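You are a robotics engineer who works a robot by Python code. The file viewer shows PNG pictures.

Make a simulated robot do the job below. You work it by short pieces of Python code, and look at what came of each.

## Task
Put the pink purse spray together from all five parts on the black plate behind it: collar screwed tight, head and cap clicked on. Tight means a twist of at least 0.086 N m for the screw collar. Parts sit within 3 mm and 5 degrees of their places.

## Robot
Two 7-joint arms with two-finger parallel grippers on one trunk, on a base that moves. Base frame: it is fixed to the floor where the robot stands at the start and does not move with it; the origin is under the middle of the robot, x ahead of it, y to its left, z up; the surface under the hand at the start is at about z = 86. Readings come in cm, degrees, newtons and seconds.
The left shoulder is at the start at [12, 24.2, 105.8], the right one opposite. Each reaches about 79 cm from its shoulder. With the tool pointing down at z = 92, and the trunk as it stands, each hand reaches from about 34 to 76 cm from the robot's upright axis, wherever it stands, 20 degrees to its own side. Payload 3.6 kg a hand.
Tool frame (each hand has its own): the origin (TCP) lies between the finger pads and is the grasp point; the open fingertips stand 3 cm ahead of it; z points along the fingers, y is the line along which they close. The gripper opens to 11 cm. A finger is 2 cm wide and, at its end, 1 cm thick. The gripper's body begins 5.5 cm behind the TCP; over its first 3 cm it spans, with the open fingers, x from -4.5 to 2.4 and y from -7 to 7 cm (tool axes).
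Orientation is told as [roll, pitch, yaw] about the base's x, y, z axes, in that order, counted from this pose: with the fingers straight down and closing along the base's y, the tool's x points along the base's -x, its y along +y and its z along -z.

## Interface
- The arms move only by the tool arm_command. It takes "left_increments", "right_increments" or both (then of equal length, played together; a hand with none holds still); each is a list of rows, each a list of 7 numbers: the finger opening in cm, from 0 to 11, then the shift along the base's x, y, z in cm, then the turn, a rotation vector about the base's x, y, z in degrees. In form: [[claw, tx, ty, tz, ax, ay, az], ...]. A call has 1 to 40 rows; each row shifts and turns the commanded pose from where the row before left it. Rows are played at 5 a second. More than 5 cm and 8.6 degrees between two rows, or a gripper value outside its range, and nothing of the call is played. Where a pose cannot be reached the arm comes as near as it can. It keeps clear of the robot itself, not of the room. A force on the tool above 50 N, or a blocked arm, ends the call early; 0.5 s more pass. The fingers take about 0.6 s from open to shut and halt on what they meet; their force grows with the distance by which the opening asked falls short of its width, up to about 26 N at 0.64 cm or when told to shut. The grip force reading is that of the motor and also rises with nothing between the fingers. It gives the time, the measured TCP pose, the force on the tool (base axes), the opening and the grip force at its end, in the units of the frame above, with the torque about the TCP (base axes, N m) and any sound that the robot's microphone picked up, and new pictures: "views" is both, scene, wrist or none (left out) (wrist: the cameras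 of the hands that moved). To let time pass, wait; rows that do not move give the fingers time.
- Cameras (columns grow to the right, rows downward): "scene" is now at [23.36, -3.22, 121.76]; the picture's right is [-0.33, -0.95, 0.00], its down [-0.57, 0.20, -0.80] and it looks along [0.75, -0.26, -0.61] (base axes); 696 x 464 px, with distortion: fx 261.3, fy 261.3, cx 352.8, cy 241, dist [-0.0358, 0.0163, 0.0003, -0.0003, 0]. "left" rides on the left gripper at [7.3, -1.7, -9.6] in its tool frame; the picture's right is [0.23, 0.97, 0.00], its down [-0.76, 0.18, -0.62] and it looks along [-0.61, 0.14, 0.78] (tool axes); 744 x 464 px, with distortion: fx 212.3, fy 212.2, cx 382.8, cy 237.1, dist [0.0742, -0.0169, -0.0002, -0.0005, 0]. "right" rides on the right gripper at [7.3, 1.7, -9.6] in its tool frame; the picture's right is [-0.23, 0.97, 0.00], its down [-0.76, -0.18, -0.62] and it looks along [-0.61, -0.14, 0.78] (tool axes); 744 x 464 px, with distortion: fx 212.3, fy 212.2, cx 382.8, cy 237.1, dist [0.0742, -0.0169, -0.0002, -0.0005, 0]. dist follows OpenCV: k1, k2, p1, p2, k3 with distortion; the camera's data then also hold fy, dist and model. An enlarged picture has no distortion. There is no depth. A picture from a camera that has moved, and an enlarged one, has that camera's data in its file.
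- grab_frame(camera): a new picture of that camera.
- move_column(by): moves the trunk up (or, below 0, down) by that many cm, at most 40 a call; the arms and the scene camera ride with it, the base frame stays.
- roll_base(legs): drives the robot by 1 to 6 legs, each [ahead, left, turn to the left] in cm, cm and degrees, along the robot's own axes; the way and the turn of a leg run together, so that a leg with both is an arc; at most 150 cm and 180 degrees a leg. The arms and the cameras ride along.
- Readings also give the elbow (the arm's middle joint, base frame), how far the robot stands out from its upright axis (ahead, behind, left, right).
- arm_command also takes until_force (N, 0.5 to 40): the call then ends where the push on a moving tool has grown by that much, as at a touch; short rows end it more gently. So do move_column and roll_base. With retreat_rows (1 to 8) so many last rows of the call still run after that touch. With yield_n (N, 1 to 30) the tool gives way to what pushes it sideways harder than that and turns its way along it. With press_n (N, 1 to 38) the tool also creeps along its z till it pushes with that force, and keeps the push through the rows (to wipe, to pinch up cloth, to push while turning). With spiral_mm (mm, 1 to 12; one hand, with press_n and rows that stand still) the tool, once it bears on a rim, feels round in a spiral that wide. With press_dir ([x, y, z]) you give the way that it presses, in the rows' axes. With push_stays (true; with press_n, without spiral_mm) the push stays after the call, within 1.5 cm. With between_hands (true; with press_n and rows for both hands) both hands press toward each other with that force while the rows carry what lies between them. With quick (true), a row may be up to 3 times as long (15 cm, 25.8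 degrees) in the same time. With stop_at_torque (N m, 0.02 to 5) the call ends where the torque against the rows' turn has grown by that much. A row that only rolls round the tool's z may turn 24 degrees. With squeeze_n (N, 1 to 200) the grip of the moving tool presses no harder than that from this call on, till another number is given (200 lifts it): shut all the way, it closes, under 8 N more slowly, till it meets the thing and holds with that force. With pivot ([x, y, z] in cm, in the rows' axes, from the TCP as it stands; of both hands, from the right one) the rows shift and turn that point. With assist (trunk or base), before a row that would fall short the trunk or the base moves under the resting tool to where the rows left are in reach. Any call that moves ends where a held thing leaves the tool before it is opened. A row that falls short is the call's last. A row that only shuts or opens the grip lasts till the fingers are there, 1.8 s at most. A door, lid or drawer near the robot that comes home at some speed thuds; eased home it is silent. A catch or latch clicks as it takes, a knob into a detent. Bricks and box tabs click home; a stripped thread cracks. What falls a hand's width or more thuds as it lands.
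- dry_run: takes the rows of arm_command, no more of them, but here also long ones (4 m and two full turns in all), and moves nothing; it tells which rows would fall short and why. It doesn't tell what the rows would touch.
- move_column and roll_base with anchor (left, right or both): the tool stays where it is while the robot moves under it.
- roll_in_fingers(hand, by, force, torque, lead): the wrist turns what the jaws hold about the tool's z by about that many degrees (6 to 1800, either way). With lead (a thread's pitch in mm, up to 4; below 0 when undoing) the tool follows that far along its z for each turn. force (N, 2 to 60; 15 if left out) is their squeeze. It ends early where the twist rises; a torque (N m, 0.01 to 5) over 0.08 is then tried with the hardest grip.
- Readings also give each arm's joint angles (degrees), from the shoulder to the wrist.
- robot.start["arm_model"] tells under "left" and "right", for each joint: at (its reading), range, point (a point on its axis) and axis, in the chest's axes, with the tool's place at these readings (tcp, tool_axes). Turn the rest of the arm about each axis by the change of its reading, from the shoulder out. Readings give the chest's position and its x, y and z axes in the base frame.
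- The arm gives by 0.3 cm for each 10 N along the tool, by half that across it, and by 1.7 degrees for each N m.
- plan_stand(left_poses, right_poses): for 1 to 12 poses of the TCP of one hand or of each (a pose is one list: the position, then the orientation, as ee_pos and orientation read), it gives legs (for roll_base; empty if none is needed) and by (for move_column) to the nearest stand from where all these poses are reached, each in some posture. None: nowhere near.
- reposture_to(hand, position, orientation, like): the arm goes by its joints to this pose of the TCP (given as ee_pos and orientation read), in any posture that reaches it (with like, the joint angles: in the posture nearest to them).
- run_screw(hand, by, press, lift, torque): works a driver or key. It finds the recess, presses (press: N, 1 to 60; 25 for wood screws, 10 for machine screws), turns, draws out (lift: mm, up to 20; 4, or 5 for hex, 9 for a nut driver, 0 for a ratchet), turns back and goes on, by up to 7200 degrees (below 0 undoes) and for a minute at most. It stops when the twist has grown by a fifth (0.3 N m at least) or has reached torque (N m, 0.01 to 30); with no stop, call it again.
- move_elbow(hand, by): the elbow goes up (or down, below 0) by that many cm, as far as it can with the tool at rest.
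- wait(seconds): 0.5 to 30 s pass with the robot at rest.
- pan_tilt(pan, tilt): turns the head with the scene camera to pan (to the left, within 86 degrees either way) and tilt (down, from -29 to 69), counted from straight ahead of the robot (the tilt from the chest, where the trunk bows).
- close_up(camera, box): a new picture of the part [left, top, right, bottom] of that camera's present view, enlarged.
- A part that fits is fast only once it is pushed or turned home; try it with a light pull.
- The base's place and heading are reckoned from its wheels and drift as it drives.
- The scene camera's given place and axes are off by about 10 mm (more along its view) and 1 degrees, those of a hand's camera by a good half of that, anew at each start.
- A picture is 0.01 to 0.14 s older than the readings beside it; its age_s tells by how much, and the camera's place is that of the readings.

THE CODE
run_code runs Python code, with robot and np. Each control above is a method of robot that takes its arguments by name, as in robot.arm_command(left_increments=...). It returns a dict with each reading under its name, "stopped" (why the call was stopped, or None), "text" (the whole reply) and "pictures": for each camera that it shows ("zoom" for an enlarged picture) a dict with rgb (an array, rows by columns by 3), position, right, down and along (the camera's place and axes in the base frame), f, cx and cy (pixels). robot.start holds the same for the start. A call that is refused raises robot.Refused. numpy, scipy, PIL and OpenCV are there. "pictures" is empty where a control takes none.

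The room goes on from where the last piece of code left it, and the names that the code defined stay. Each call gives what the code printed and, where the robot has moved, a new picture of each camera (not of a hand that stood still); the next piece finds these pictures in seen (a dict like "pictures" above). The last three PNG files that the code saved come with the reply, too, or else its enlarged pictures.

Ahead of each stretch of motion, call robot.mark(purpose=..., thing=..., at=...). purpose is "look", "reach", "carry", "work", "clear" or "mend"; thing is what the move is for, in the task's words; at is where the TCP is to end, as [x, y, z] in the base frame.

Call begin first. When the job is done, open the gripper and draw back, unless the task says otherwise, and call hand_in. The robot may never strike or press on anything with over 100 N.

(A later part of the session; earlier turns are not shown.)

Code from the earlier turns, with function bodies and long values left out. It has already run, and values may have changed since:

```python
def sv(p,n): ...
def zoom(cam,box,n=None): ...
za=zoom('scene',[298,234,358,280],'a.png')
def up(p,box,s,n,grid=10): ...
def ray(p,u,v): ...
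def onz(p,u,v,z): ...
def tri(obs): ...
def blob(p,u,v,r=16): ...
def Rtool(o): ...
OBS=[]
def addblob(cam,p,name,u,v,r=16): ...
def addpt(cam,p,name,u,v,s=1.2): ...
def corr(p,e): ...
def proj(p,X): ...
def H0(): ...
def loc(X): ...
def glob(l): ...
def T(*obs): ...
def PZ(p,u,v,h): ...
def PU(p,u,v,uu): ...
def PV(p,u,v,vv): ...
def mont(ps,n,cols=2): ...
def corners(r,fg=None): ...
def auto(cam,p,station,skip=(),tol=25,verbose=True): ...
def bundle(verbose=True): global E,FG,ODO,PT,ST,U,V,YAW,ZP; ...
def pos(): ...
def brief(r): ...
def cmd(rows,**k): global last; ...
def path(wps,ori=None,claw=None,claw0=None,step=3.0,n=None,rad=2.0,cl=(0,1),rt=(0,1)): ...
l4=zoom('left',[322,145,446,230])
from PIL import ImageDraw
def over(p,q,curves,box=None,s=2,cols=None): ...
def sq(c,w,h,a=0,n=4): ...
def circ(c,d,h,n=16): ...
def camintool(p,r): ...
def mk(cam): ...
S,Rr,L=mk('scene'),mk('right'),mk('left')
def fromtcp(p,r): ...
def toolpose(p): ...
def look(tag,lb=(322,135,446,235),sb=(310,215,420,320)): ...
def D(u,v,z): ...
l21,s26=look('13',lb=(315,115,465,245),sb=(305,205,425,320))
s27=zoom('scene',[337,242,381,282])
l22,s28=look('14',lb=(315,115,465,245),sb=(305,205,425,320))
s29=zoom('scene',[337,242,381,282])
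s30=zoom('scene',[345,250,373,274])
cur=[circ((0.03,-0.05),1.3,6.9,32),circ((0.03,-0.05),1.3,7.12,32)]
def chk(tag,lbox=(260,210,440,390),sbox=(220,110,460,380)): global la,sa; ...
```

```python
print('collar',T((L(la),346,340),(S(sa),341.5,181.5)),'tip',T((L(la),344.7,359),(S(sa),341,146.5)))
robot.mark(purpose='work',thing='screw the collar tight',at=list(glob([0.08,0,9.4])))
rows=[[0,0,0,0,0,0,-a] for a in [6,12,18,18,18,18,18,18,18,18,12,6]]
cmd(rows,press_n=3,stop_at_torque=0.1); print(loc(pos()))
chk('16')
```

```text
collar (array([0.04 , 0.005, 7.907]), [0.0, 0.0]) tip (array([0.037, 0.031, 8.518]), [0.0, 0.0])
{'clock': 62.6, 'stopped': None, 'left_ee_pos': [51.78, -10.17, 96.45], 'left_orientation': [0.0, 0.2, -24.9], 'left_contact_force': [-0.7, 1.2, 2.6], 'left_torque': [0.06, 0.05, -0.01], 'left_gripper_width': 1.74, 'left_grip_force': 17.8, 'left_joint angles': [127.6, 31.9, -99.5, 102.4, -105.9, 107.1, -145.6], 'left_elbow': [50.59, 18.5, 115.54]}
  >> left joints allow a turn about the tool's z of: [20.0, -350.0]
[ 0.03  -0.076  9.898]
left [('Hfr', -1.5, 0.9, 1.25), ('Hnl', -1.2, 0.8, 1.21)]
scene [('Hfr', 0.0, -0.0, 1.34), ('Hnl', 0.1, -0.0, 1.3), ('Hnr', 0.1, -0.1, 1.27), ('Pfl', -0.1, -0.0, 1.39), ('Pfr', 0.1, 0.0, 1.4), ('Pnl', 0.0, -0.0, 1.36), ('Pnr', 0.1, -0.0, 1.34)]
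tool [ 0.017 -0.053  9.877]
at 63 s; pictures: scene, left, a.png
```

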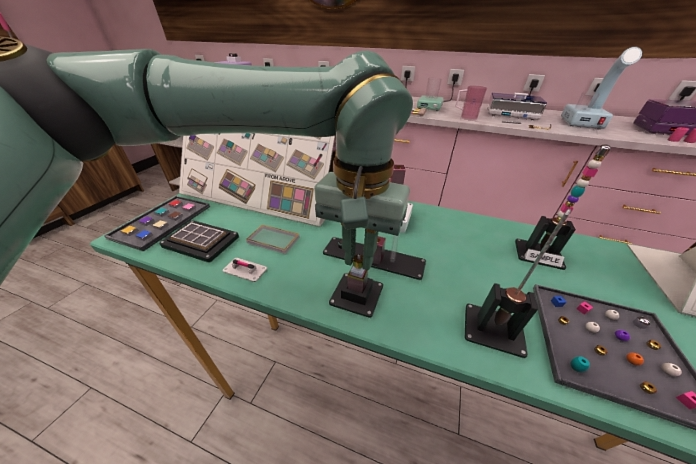

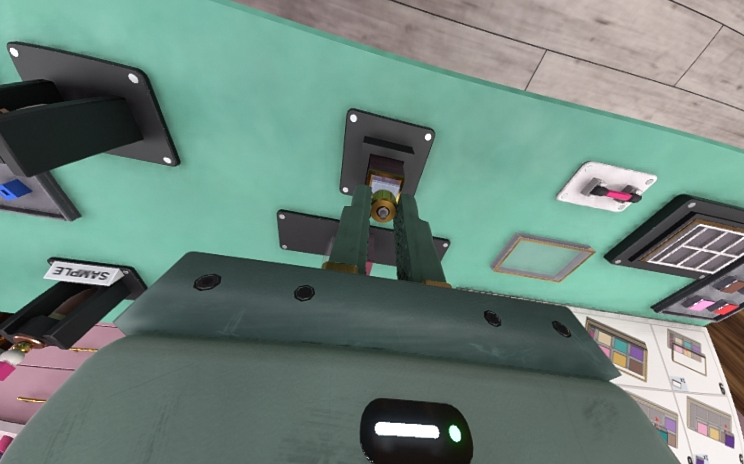

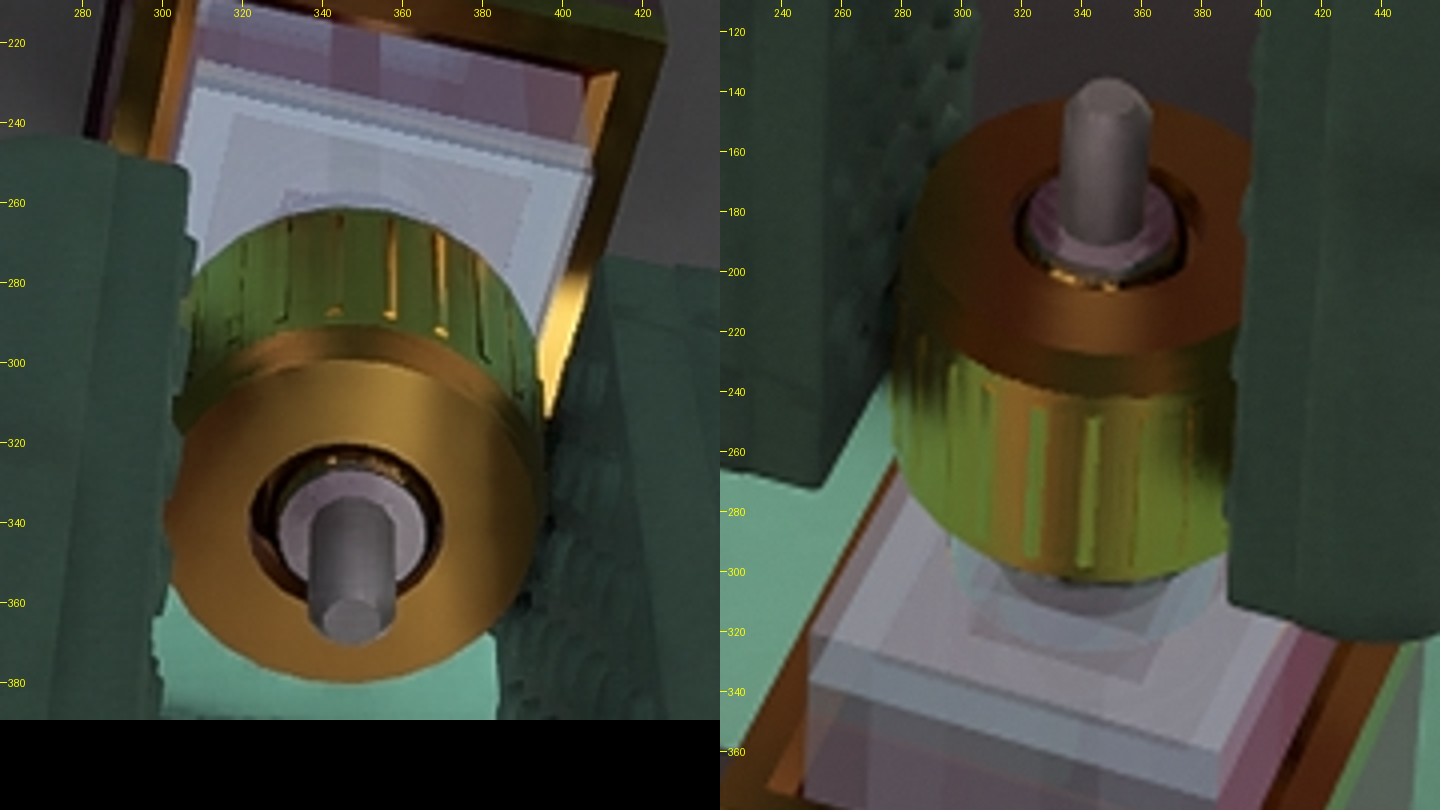

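```python
print('collar',T((L(la),346,340),(S(sa),347,183.5)),'tip',T((L(la),347.5,365),(S(sa),348.5,142)))
print(PU(S(sa),347,183.5,0.1),PU(S(sa),348.5,142,0.1))
```

```text
collar (array([ 0.028, -0.067,  7.91 ]), [0.0, 0.0]) tip (array([ 0.13 , -0.025,  8.54 ]), [0.0, 0.0])
[ 0.1   -0.044  7.84 ] [ 0.1   -0.038  8.57 ]
at 63 s; pictures: none, as the robot has not moved
```

```python
r2=zoom('right',[555,140,679,250]); auto('right',r2,'r16'); bundle(False)
r3=zoom('right',[635,168,675,198]); r3['st']='r16'
s31=zoom('scene',[345,252,373,276]); s31['st']='s16'
c=(0.04,-0.06)
cur=[circ(c,0.84,7.9,24),circ(c,1.72,6.62,24),sq((0.06,-0.03),1.95,5.87),sq((0.03,-0.03),2.6,5)]
mont([over(r3,Rr(r3),cur,s=1),over(s31,S(s31),cur,s=1)],'a.png')
over(s31,S(s31),cur,box=(180,40,500,440),s=2).save('b.png')
```

```text
right [('Hfr', 1.8, 1.8, 1.37), ('Hnl', 2.3, 1.7, 1.28), ('Hnr', 2.1, 1.5, 1.32), ('Pfl', 1.8, 2.3, 1.42)]
at 63 s; pictures: a.png, b.png
```

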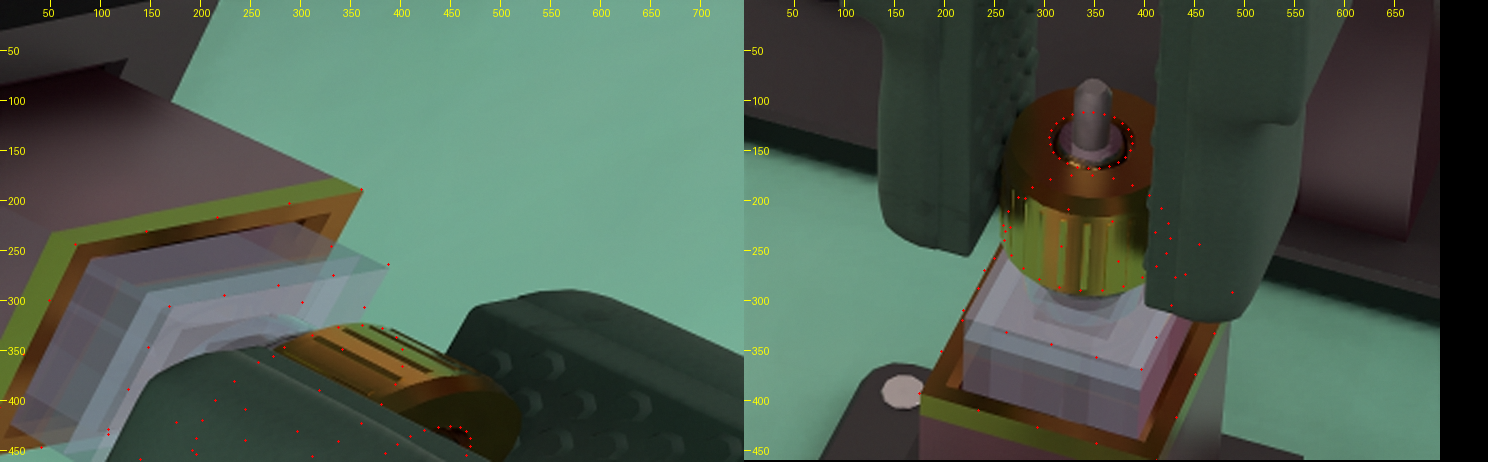

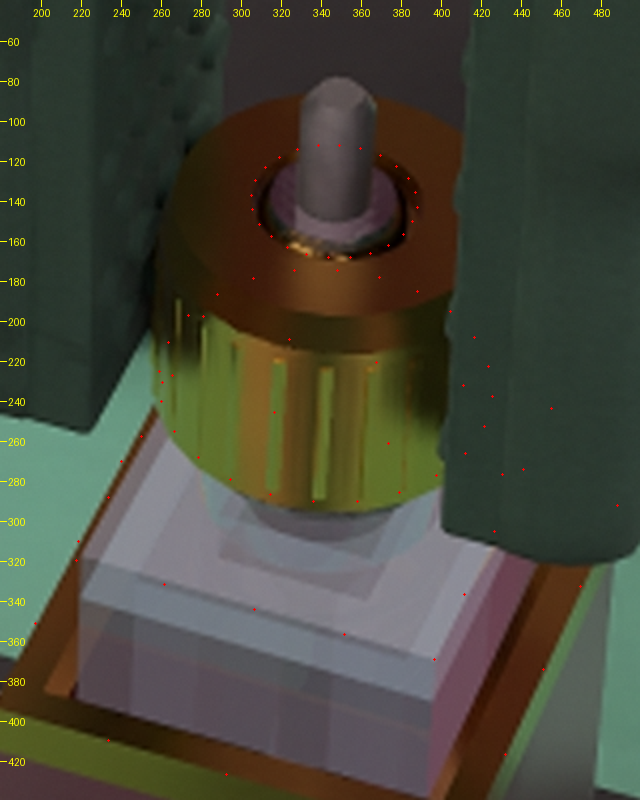

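```python
robot.mark(purpose='work',thing='screw the collar tight',at=list(glob([0.03,-0.06,9.4])))
last=robot.roll_in_fingers(hand='left',by=1080,force=15,torque=0.13,lead=2.0); brief(last); print(loc(pos()))
chk('17',lbox=(240,210,460,390))
```

```text
{'clock': 110.8, 'stopped': 'the twist at the wrist rose to the torque asked for', 'left_ee_pos': [51.69, -10.14, 96.05], 'left_orientation': [-0.2, -0.3, 162.4], 'left_contact_force': [0.1, 0.7, 0.2], 'left_torque': [-0.04, -0.01, -0.01], 'left_gripper_width': 2.82, 'left_grip_force': 0.1, 'left_joint angles': [121.2, 32.5, -91.9, 102.7, -114.0, 114.3, 39.8], 'left_elbow': [51.33, 18.74, 112.89]}
  >> left_mean force: [0.13, -0.05, -0.07]
  >> right_mean force: [0.1, 0.01, 0.25]
  >> fingers rolled: 949.0
  >> strokes: 8
  >> stopped: the twist at the wrist rose to the torque asked for
[-0.066 -0.083  9.49 ]
left [('Hfr', -0.7, 4.6, 1.2), ('Hnl', -0.1, 3.7, 1.22), ('Hnr', -0.5, 3.6, 1.24)]
scene [('Hfr', 0.0, -0.0, 1.36), ('Hnl', 0.1, -0.0, 1.23), ('Hnr', 0.2, -0.0, 1.33), ('Pfl', 0.1, 0.0, 1.57), ('Pfr', 0.1, -0.0, 1.43), ('Pnl', 0.0, -0.0, 1.33), ('Pnr', 0.1, -0.0, 1.4)]
tool [ 0.    -0.064  9.449]
at 111 s; pictures: scene, left, a.png
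```

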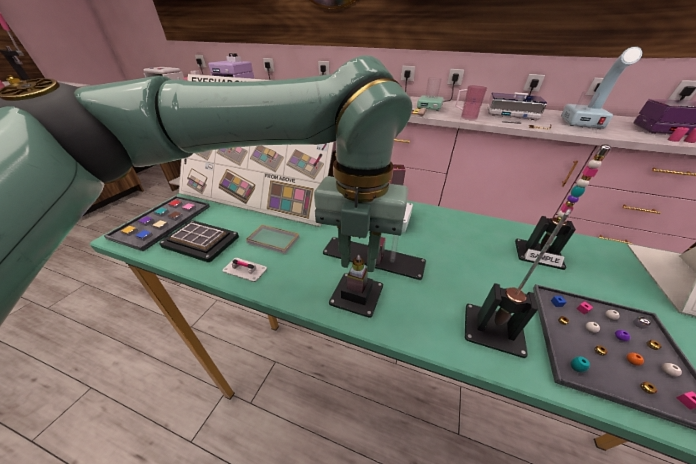

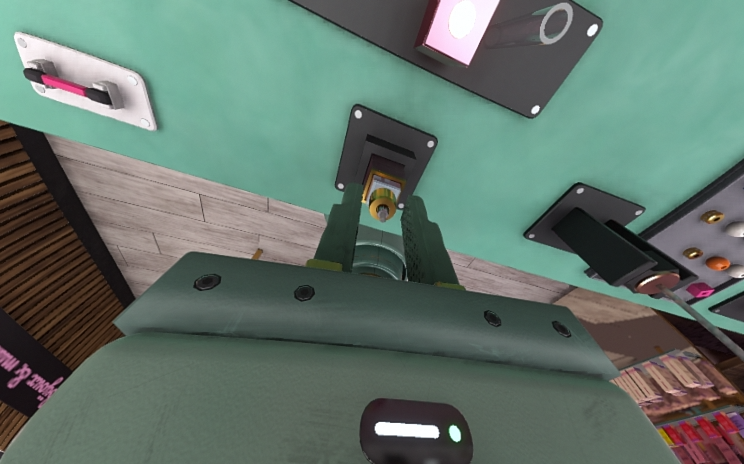

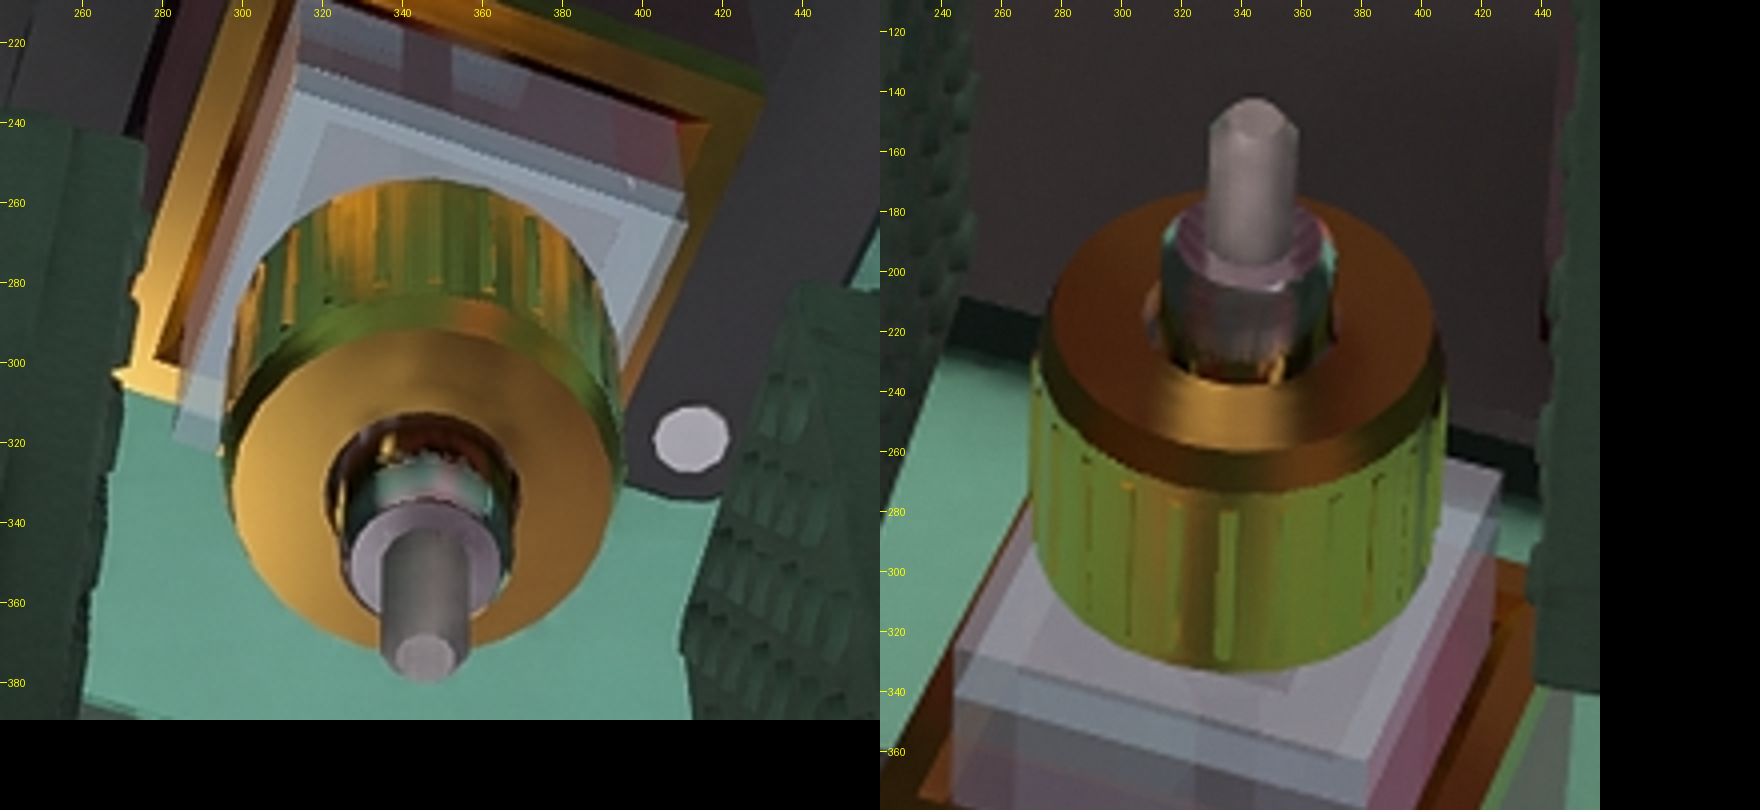

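```python
print('collar',T((L(la),345,333),(S(sa),339.5,215.5)),'tip',T((L(la),345.7,373.7),(S(sa),344,149)))
h=T((L(l4),322,258.5),(S(za),158,264));print('head',h); HEAD=h[0][:2]
robot.mark(purpose='reach',thing='spray head',at=list(glob([*HEAD,3.35])))
p0=loc(pos())
rows=path([glob([p0[0],p0[1],13.2]),glob([*HEAD,10.5]),glob([*HEAD,3.45])],ori=[0,0,YAW+90],claw=2.8,step=3.0,rad=2,rt=(.15,.8))
print(robot.dry_run(left_increments=rows)['text'])
cmd(rows); print(loc(pos()))
l23,s32=look('18',lb=(315,125,465,255),sb=(300,205,425,320))
s33=zoom('scene',[320,228,364,262]); s33['st']='s18'
mont([l23,s32,s33],'a.png')
```

```text
collar (array([ 0.011, -0.006,  7.332]), [0.01, 0.01]) tip (array([-0.017, -0.035,  8.547]), [0.0, 0.0])
head (array([10.239,  6.942,  1.243]), [0.0, 0.0])
every row is in reach
{'clock': 113.6, 'stopped': None, 'left_ee_pos': [64.08, -7.9, 89.93], 'left_orientation': [-0.2, 0.3, 155.9], 'left_contact_force': [-0.5, 0.2, 0.1], 'left_torque': [-0.02, -0.01, 0.0], 'left_gripper_width': 2.82, 'left_grip_force': 0.0, 'left_joint angles': [115.6, 32.5, -98.9, 80.2, -115.4, 105.9, 13.9], 'left_elbow': [52.0, 18.15, 109.95]}
  >> left joints allow a turn about the tool's z of: [180.0, -180.0]
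[10.271  7.118  3.358]
left [('Pfl', -6.1, -2.6, 1.22)]
scene [('Hfr', 0.2, -0.1, 1.35), ('Hnl', 0.2, 0.1, 1.32), ('Hnr', 0.1, -0.0, 1.34), ('Pnl', 0.1, -0.1, 1.37), ('Pnr', 0.1, -0.1, 1.37)]
at 114 s; pictures: scene, left, a.png
```

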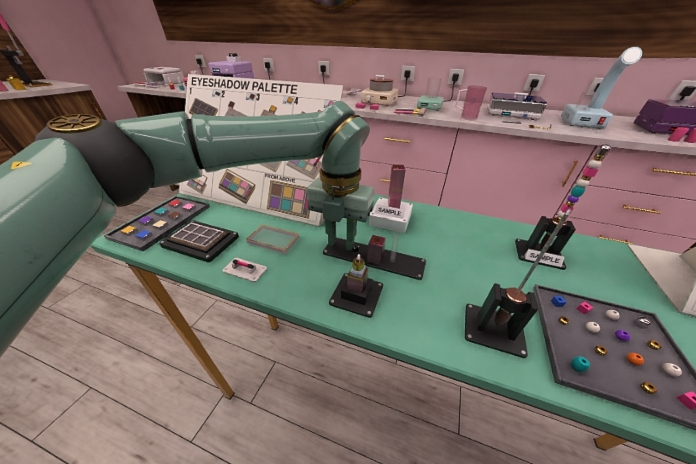

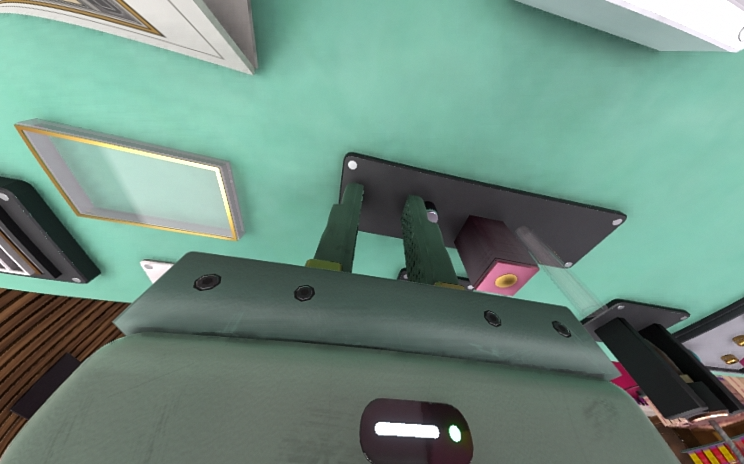

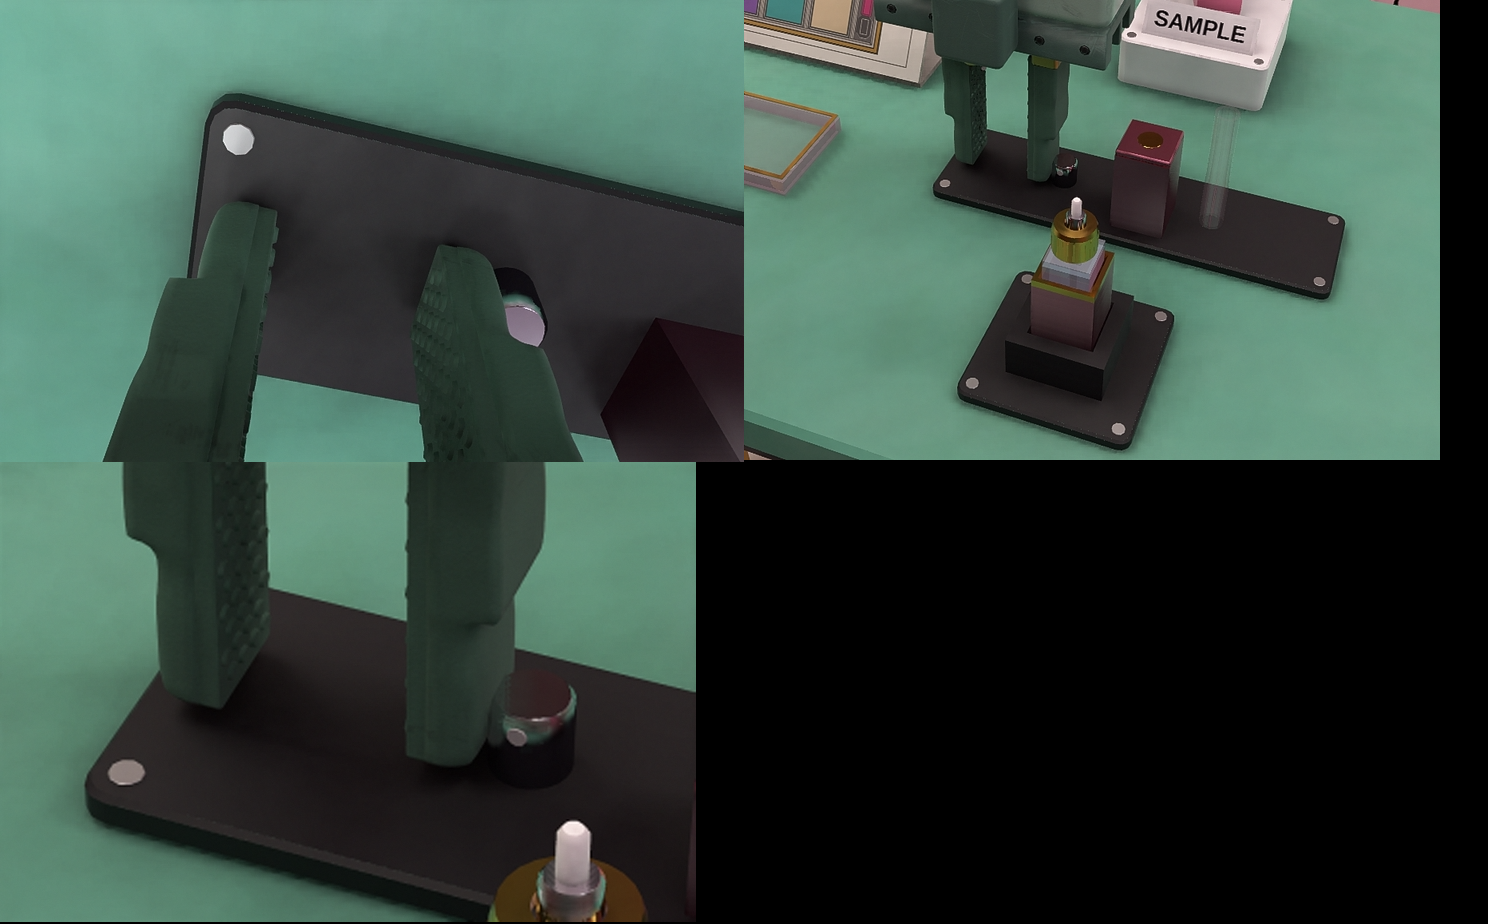

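```python
pics={}
for o in OBS:
    if o[0]=='scene': pics.setdefault(o[1]['st'],o[1])
ims=[]
for k in ['s10','s11','s14','s15','s16','s17','s18']:
    p=pics[k]; u,v=proj(S(p),glob([10.2,5.5,0.6])).astype(int)
    im=over(p,S(p),[circ(HEAD,1.27,1.25),circ((10.2,4.2),1.27,1.25)],box=(u-80,v-60,u+80,v+60),s=3); ImageDraw.Draw(im).text((200,340),k,fill=(255,255,255)); ims.append(im)
mont(ims,'a.png',cols=3)
l24=fromtcp(zoom('left',[330,140,640,300]),last); auto('left',l24,'l18'); bundle(False)
l25=fromtcp(zoom('left',[400,190,462,236]),last); l25['st']='l18'
mont([over(l25,L(l25),[],s=1),over(s33,S(s33),[],box=(390,160,630,340),s=3)],'b.png')
print(loc(toolpose(l25)[0]))
```

```text
left [('Hfr', -2.1, -1.1, 1.18), ('Pfl', -4.5, -1.9, 1.22), ('Pfr', -1.9, -3.1, 1.35), ('Pnr', -1.3, -2.6, 1.31)]
[10.257  7.027  3.371]
at 114 s; pictures: a.png, b.png
```

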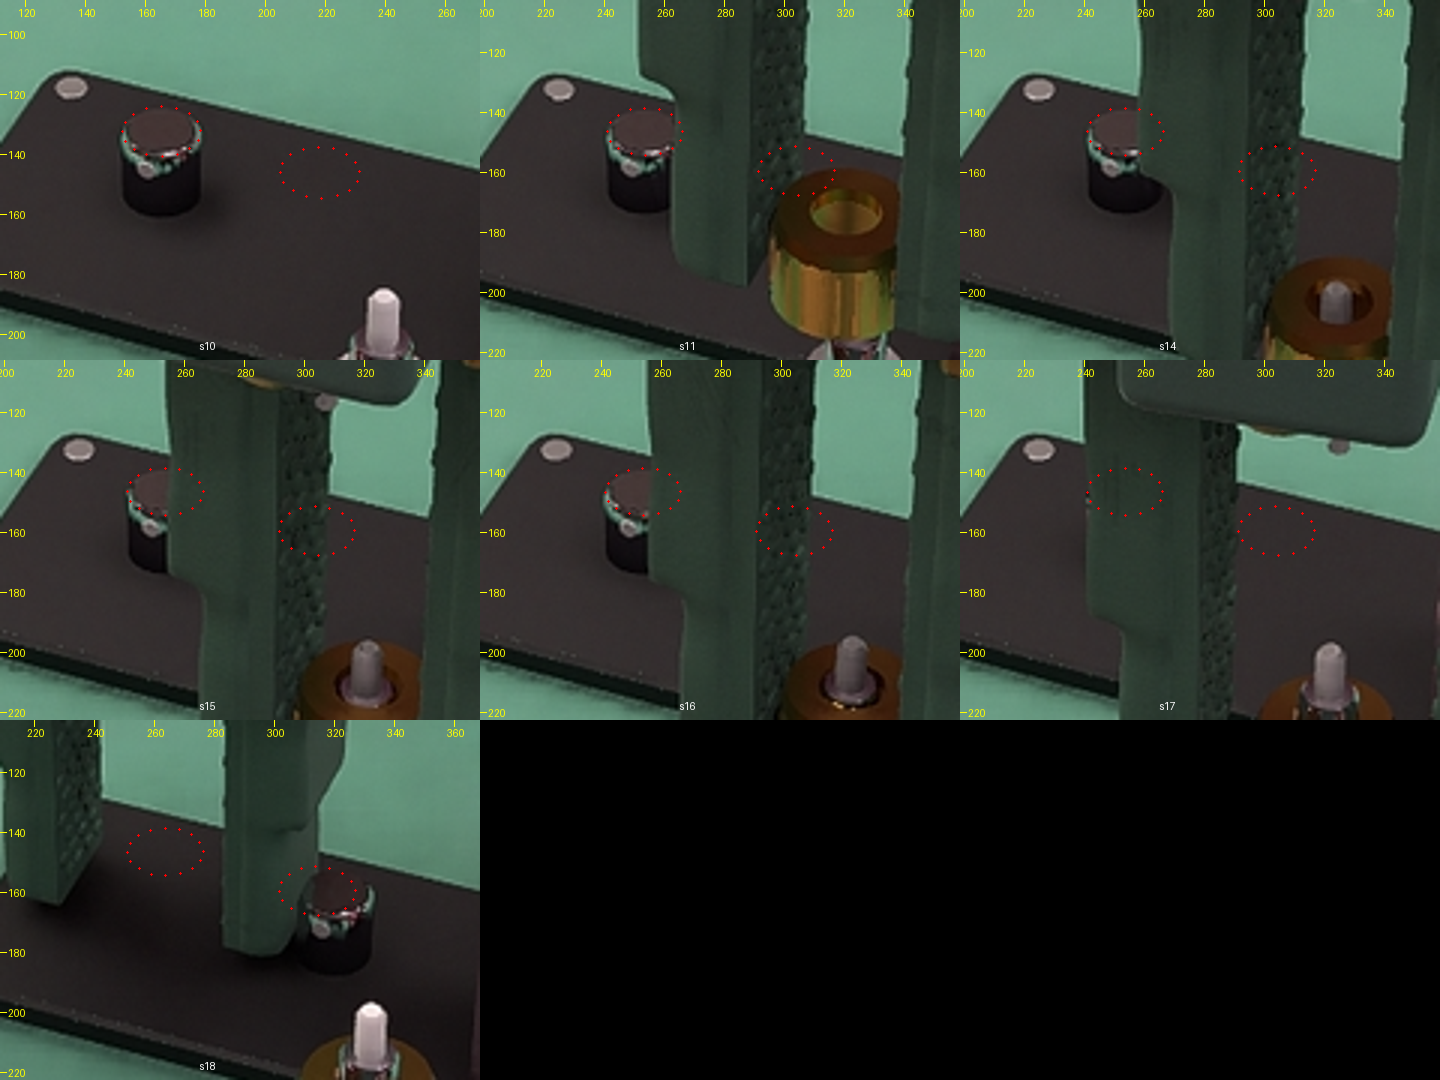

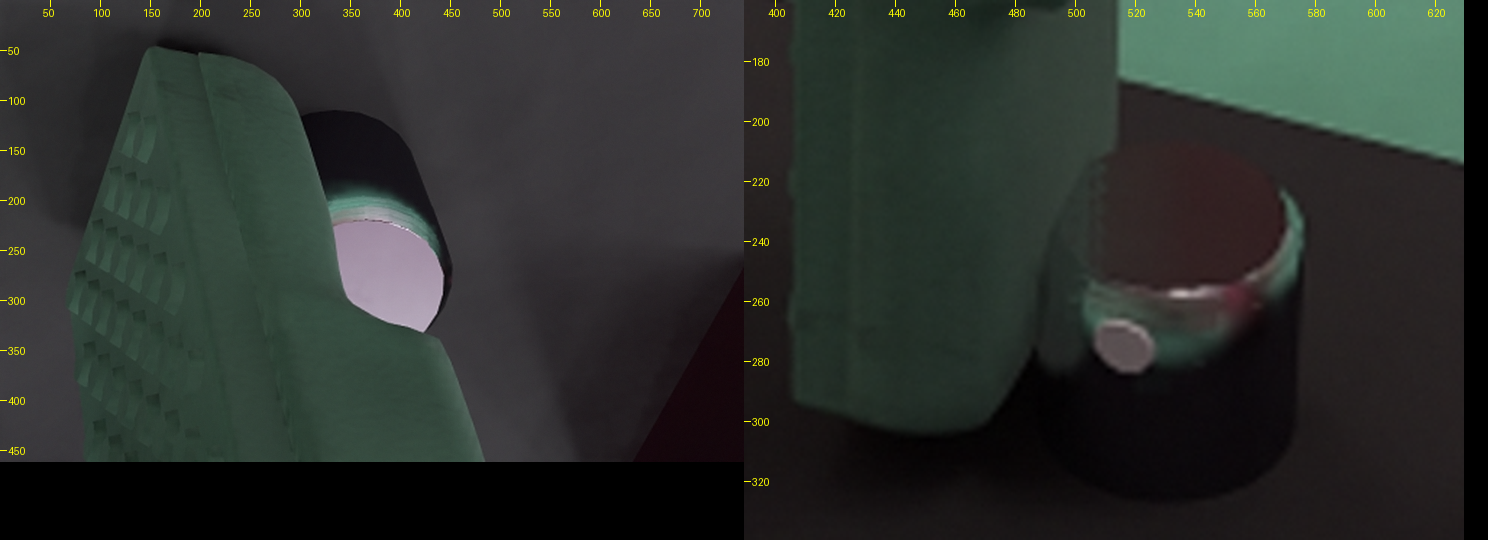

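```python
h=T((L(l25),367,290),(S(s33),534,231.5)); h2=PZ(S(s33),534,231.5,1.25); print(h,h2); HEAD=h2[:2]
robot.mark(purpose='mend',thing='spray head, found 3 cm from its measured place',at=list(glob([*HEAD,3.35])))
p0=loc(pos())
cmd(path([glob([p0[0],p0[1]+0.15,5.9]),glob([*HEAD,5.9]),glob([*HEAD,4.9])],ori=[0,0,YAW+90],claw=2.8,n=8,rad=0.9)); print(loc(pos()))
l26,s34=look('19',lb=(315,125,465,255),sb=(300,205,425,320))
s35=zoom('scene',[332,228,376,262]); s35['st']='s19'
bundle(False); print('tool',loc(toolpose(l26)[0]))
mont([over(l26,L(l26),[circ(HEAD,1.05,1.25)],s=1),over(s35,S(s35),[circ(HEAD,1.05,1.25)],s=1)],'a.png')
```

```text
(array([10.296,  3.857,  1.25 ]), [0.03, 0.03]) [10.281  3.881  1.249]
{'clock': 115.7, 'stopped': None, 'left_ee_pos': [62.75, -10.86, 91.49], 'left_orientation': [0.2, -0.2, 155.3], 'left_contact_force': [1.3, -0.6, 0.1], 'left_torque': [-0.06, -0.02, 0.0], 'left_gripper_width': 2.82, 'left_grip_force': 0.0, 'left_joint angles': [116.9, 27.7, -98.3, 77.6, -114.4, 107.9, 14.5], 'left_elbow': [51.78, 15.67, 110.48]}
  >> left joints allow a turn about the tool's z of: [190.0, -180.0]
[10.301  3.853  4.934]
left [('Pfl', -2.7, 1.4, 1.2), ('Pnl', -2.4, 0.7, 1.24)]
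scene [('Hfr', 0.2, -0.1, 1.33), ('Hnl', 0.2, 0.0, 1.3), ('Hnr', 0.1, 0.0, 1.34), ('Pfl', -0.1, -0.1, 1.44), ('Pnl', 0.0, -0.1, 1.35), ('Pnr', 0.1, -0.1, 1.37)]
tool [10.325  3.815  4.927]
at 116 s; pictures: scene, left, a.png
```

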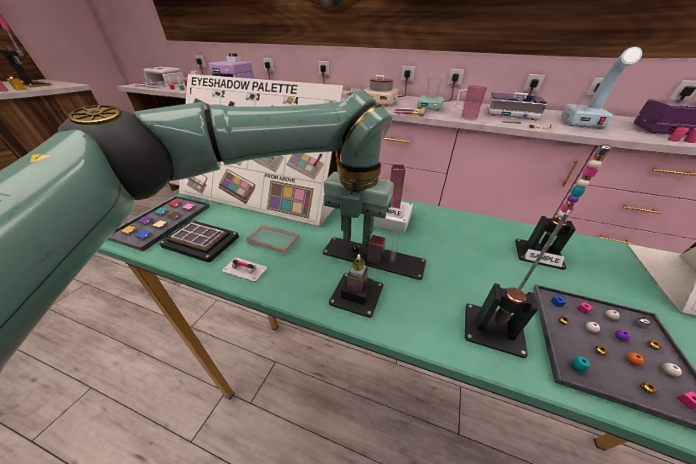

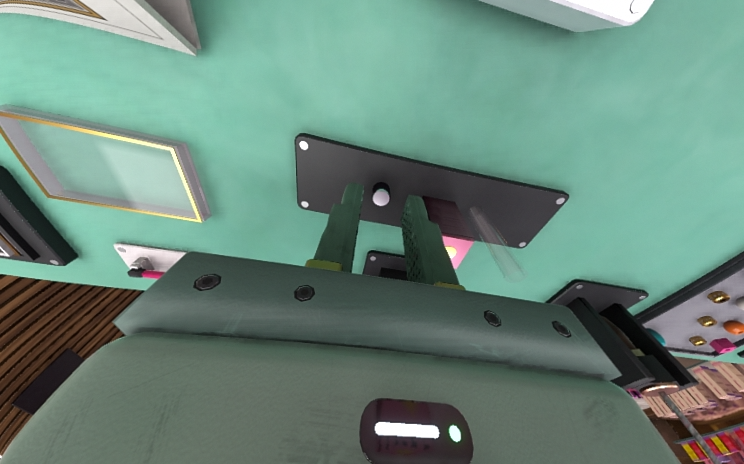

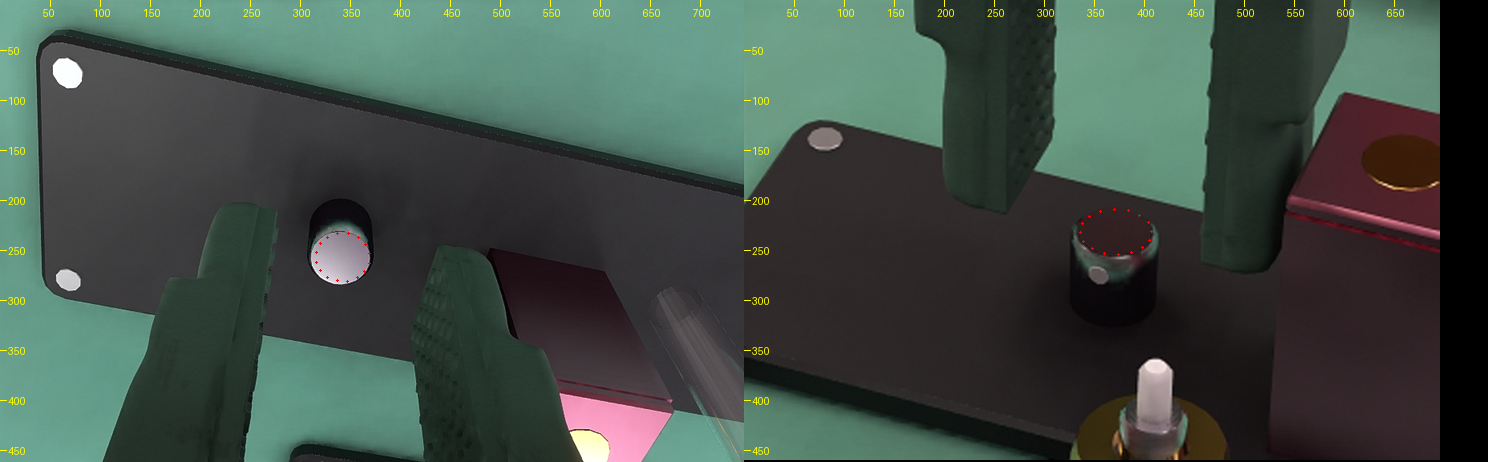

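```python
robot.mark(purpose='reach',thing='spray head',at=list(glob([*HEAD,3.35])))
cmd([[2.1,*D(-0.02,0.04,-0.15),-0.1,0.1,0],[2.1,*D(-0.02,0.04,-0.45),0,0,0],[2.1,0,0,-0.6,0,0,0],[2.1,0,0,-0.35,0,0,0]]); print(loc(pos()))
cmd([[0,0,0,0,0,0,0]],squeeze_n=200); print(loc(pos()))
l27=fromtcp(zoom('left',[315,115,465,245]),last)
if 1.0<last['left_gripper_width']<1.45:
    robot.mark(purpose='carry',thing='spray head onto the pump stem',at=list(glob([0,-0.03,11.3])))
    p0=loc(pos()); gh=p0
    cmd(path([glob([p0[0],p0[1],13.0]),glob([0,-0.02,13.9]),glob([0,-0.02,12.3])],ori=[0,0,YAW+90],claw=0,rad=2.5,step=2.8)); print(loc(pos()))
chk('20',lbox=(260,210,440,390),sbox=(220,20,460,290))
mont([l27,la],'b.png')
```

```text
{'clock': 116.9, 'stopped': None, 'left_ee_pos': [62.58, -10.8, 89.88], 'left_orientation': [0.6, -0.1, 155.2], 'left_contact_force': [0.3, 0.3, -0.4], 'left_torque': [0.04, 0.01, 0.01], 'left_gripper_width': 2.11, 'left_grip_force': 0.0, 'left_joint angles': [115.1, 28.6, -98.0, 78.7, -114.9, 105.9, 15.8], 'left_elbow': [52.24, 16.17, 109.7]}
  >> left joints allow a turn about the tool's z of: [190.0, -180.0]
[10.125  3.833  3.326]
{'clock': 117.4, 'stopped': None, 'left_ee_pos': [62.63, -10.83, 89.84], 'left_orientation': [0.6, -0.1, 155.2], 'left_contact_force': [-0.2, 0.4, 0.7], 'left_torque': [-0.01, 0.03, -0.01], 'left_gripper_width': 1.22, 'left_grip_force': 25.9, 'left_joint angles': [115.0, 28.5, -98.1, 78.5, -114.8, 105.9, 15.7], 'left_elbow': [52.12, 16.33, 109.7]}
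  >> left_mean force: [-0.08, -0.06, 0.77]
  >> right_mean force: [-0.15, 0.18, -0.28]
  >> left joints allow a turn about the tool's z of: [190.0, -180.0]
[10.183  3.826  3.286]
{'clock': 120.1, 'stopped': None, 'left_ee_pos': [51.94, -10.14, 99.0], 'left_orientation': [0.0, -0.3, 155.2], 'left_contact_force': [-0.4, 0.5, -1.0], 'left_torque': [0.06, 0.01, 0.01], 'left_gripper_width': 1.22, 'left_grip_force': 25.9, 'left_joint angles': [125.7, 31.9, -92.5, 100.4, -111.0, 116.2, 30.1], 'left_elbow': [51.01, 18.54, 114.94]}
  >> left joints allow a turn about the tool's z of: [200.0, -170.0]
[ 0.172  0.014 12.446]
left [('Hfr', -1.5, -1.7, 1.21), ('Hnl', -1.3, -1.3, 1.23), ('Hnr', -1.2, -1.3, 1.23)]
scene [('Hfr', 0.1, -0.1, 1.36), ('Hnl', 0.2, -0.1, 1.26), ('Hnr', 0.2, -0.2, 1.27), ('Pfl', 0.1, -0.0, 1.57), ('Pfr', 0.1, -0.0, 1.39), ('Pnl', 0.0, -0.1, 1.31), ('Pnr', 0.1, -0.1, 1.37)]
tool [ 0.154 -0.019 12.463]
at 120 s; pictures: scene, left, a.png, b.png
```

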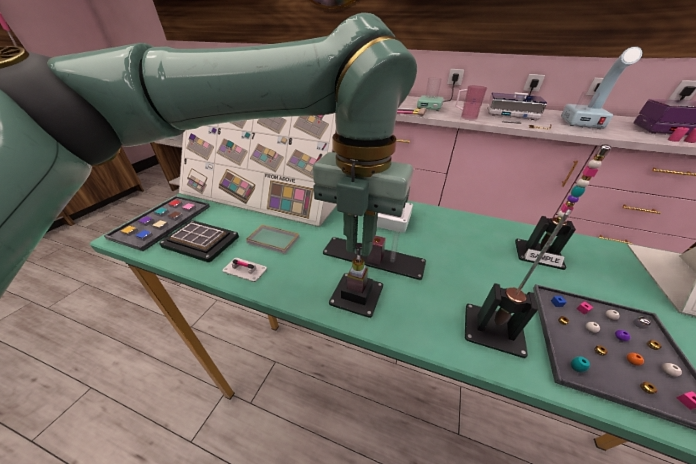

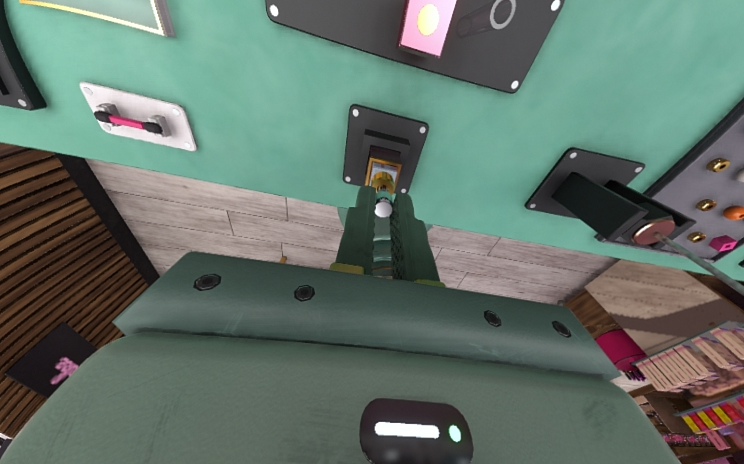

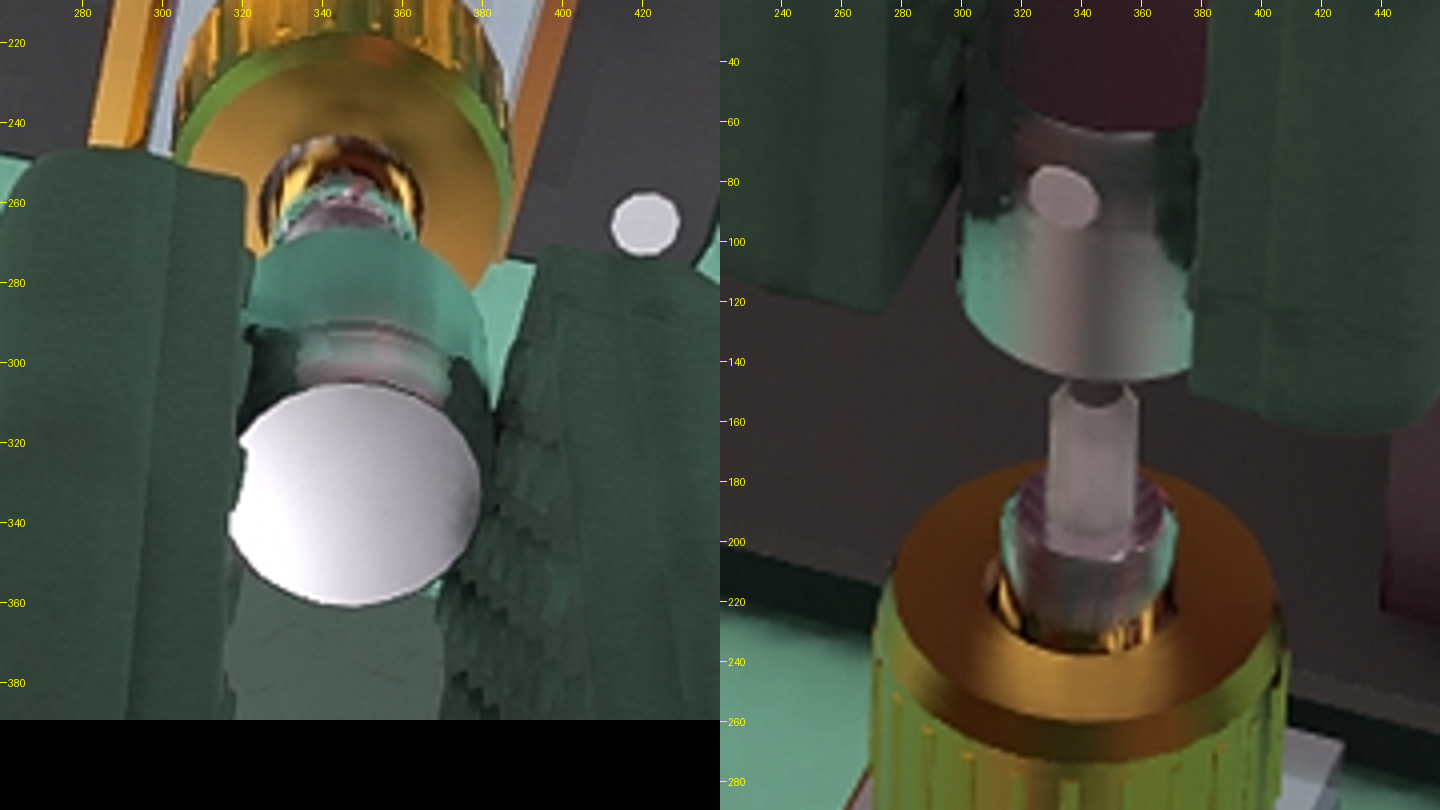

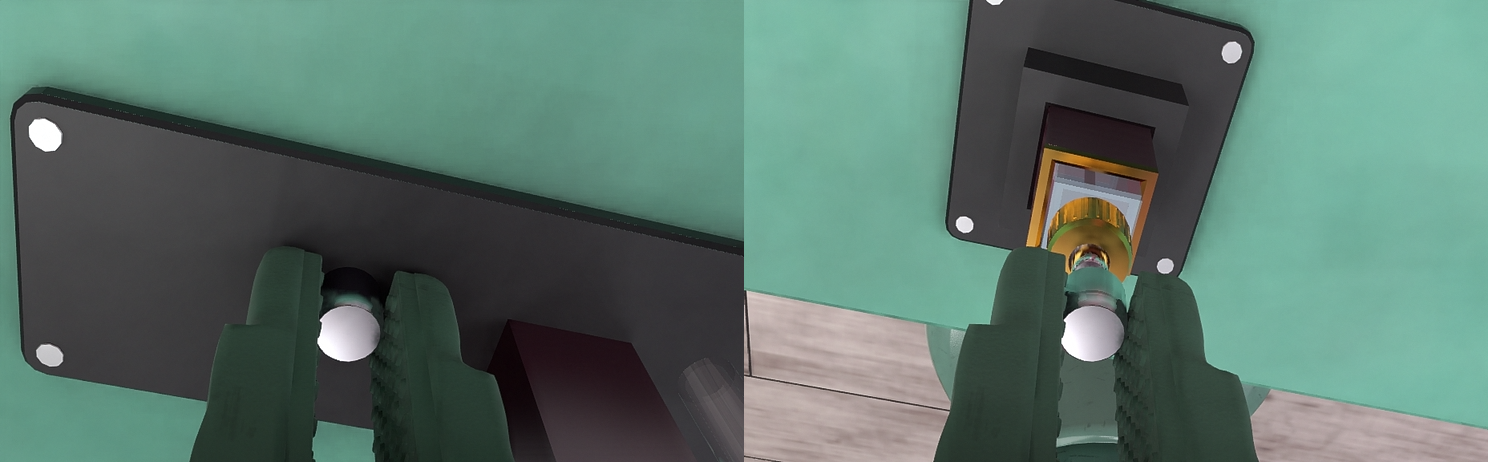

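```python
print(T((L(la),348,333),(S(sa),353,35)))
c=T((L(la),348,333),(S(sa),353,35))[0]
cur=[circ(c,1.12,c[2],24),circ(c,1.28,c[2]-1.25,24),circ((-0.017,-0.035),.24,8.547,8)]
mont([over(la,L(la),cur,box=(280,230,420,380),s=5),over(sa,S(sa),cur,box=(270,0,430,190),s=4)],'a.png')
```

```text
(array([ 0.168, -0.028, 10.331]), [0.01, 0.01])
at 120 s; pictures: a.png
```

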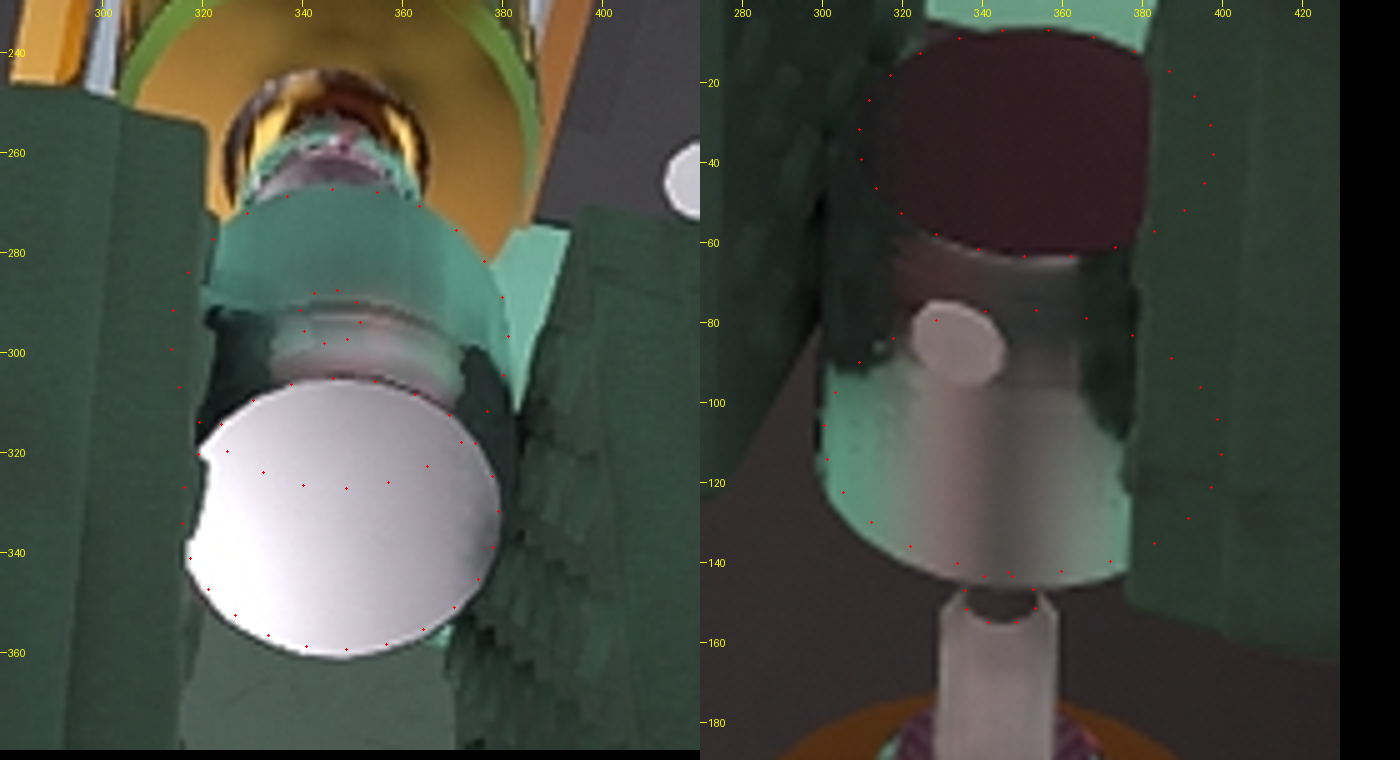

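```python
t0=loc(toolpose(la)[0]); hoff=c-t0
cmd([[0,*D(-0.10,0,-0.15),0,0,0],[0,*D(-0.06,0,-0.2),0,0,0]]); print(loc(pos()))
chk('21')
c=loc(toolpose(la)[0])+hoff; print(c)
cur=[circ(c,1.12,c[2],24),circ(c,1.3,c[2]-1.28,24),circ((-0.017,-0.035),.24,8.547,8)]
mont([over(la,L(la),cur,box=(280,230,420,380),s=5),over(sa,S(sa),cur,box=(270,20,430,210),s=4)],'a.png')
```

```text
{'clock': 120.9, 'stopped': None, 'left_ee_pos': [51.73, -10.06, 98.56], 'left_orientation': [0.1, -0.2, 155.3], 'left_contact_force': [-0.5, 0.5, -0.1], 'left_torque': [-0.01, 0.05, -0.01], 'left_gripper_width': 1.22, 'left_grip_force': 26.1, 'left_joint angles': [125.2, 32.3, -92.5, 101.2, -111.2, 115.7, 30.7], 'left_elbow': [51.06, 19.01, 114.74]}
  >> left joints allow a turn about the tool's z of: [200.0, -170.0]
[-0.053 -0.003 12.009]
left [('Hfr', 1.8, 2.7, 1.18), ('Hnl', 3.2, 1.7, 1.22), ('Hnr', 2.2, 0.7, 1.09)]
scene [('Hfr', -0.1, -0.1, 1.35), ('Hnl', -0.0, -0.0, 1.29), ('Hnr', -0.0, -0.1, 1.31), ('Pfl', -0.2, -0.0, 1.54), ('Pfr', -0.0, -0.0, 1.41), ('Pnl', -0.2, -0.1, 1.33), ('Pnr', -0.1, -0.1, 1.4)]
tool [-0.02   0.058 12.024]
[-0.006  0.048  9.893]
at 121 s; pictures: scene, left, a.png
```

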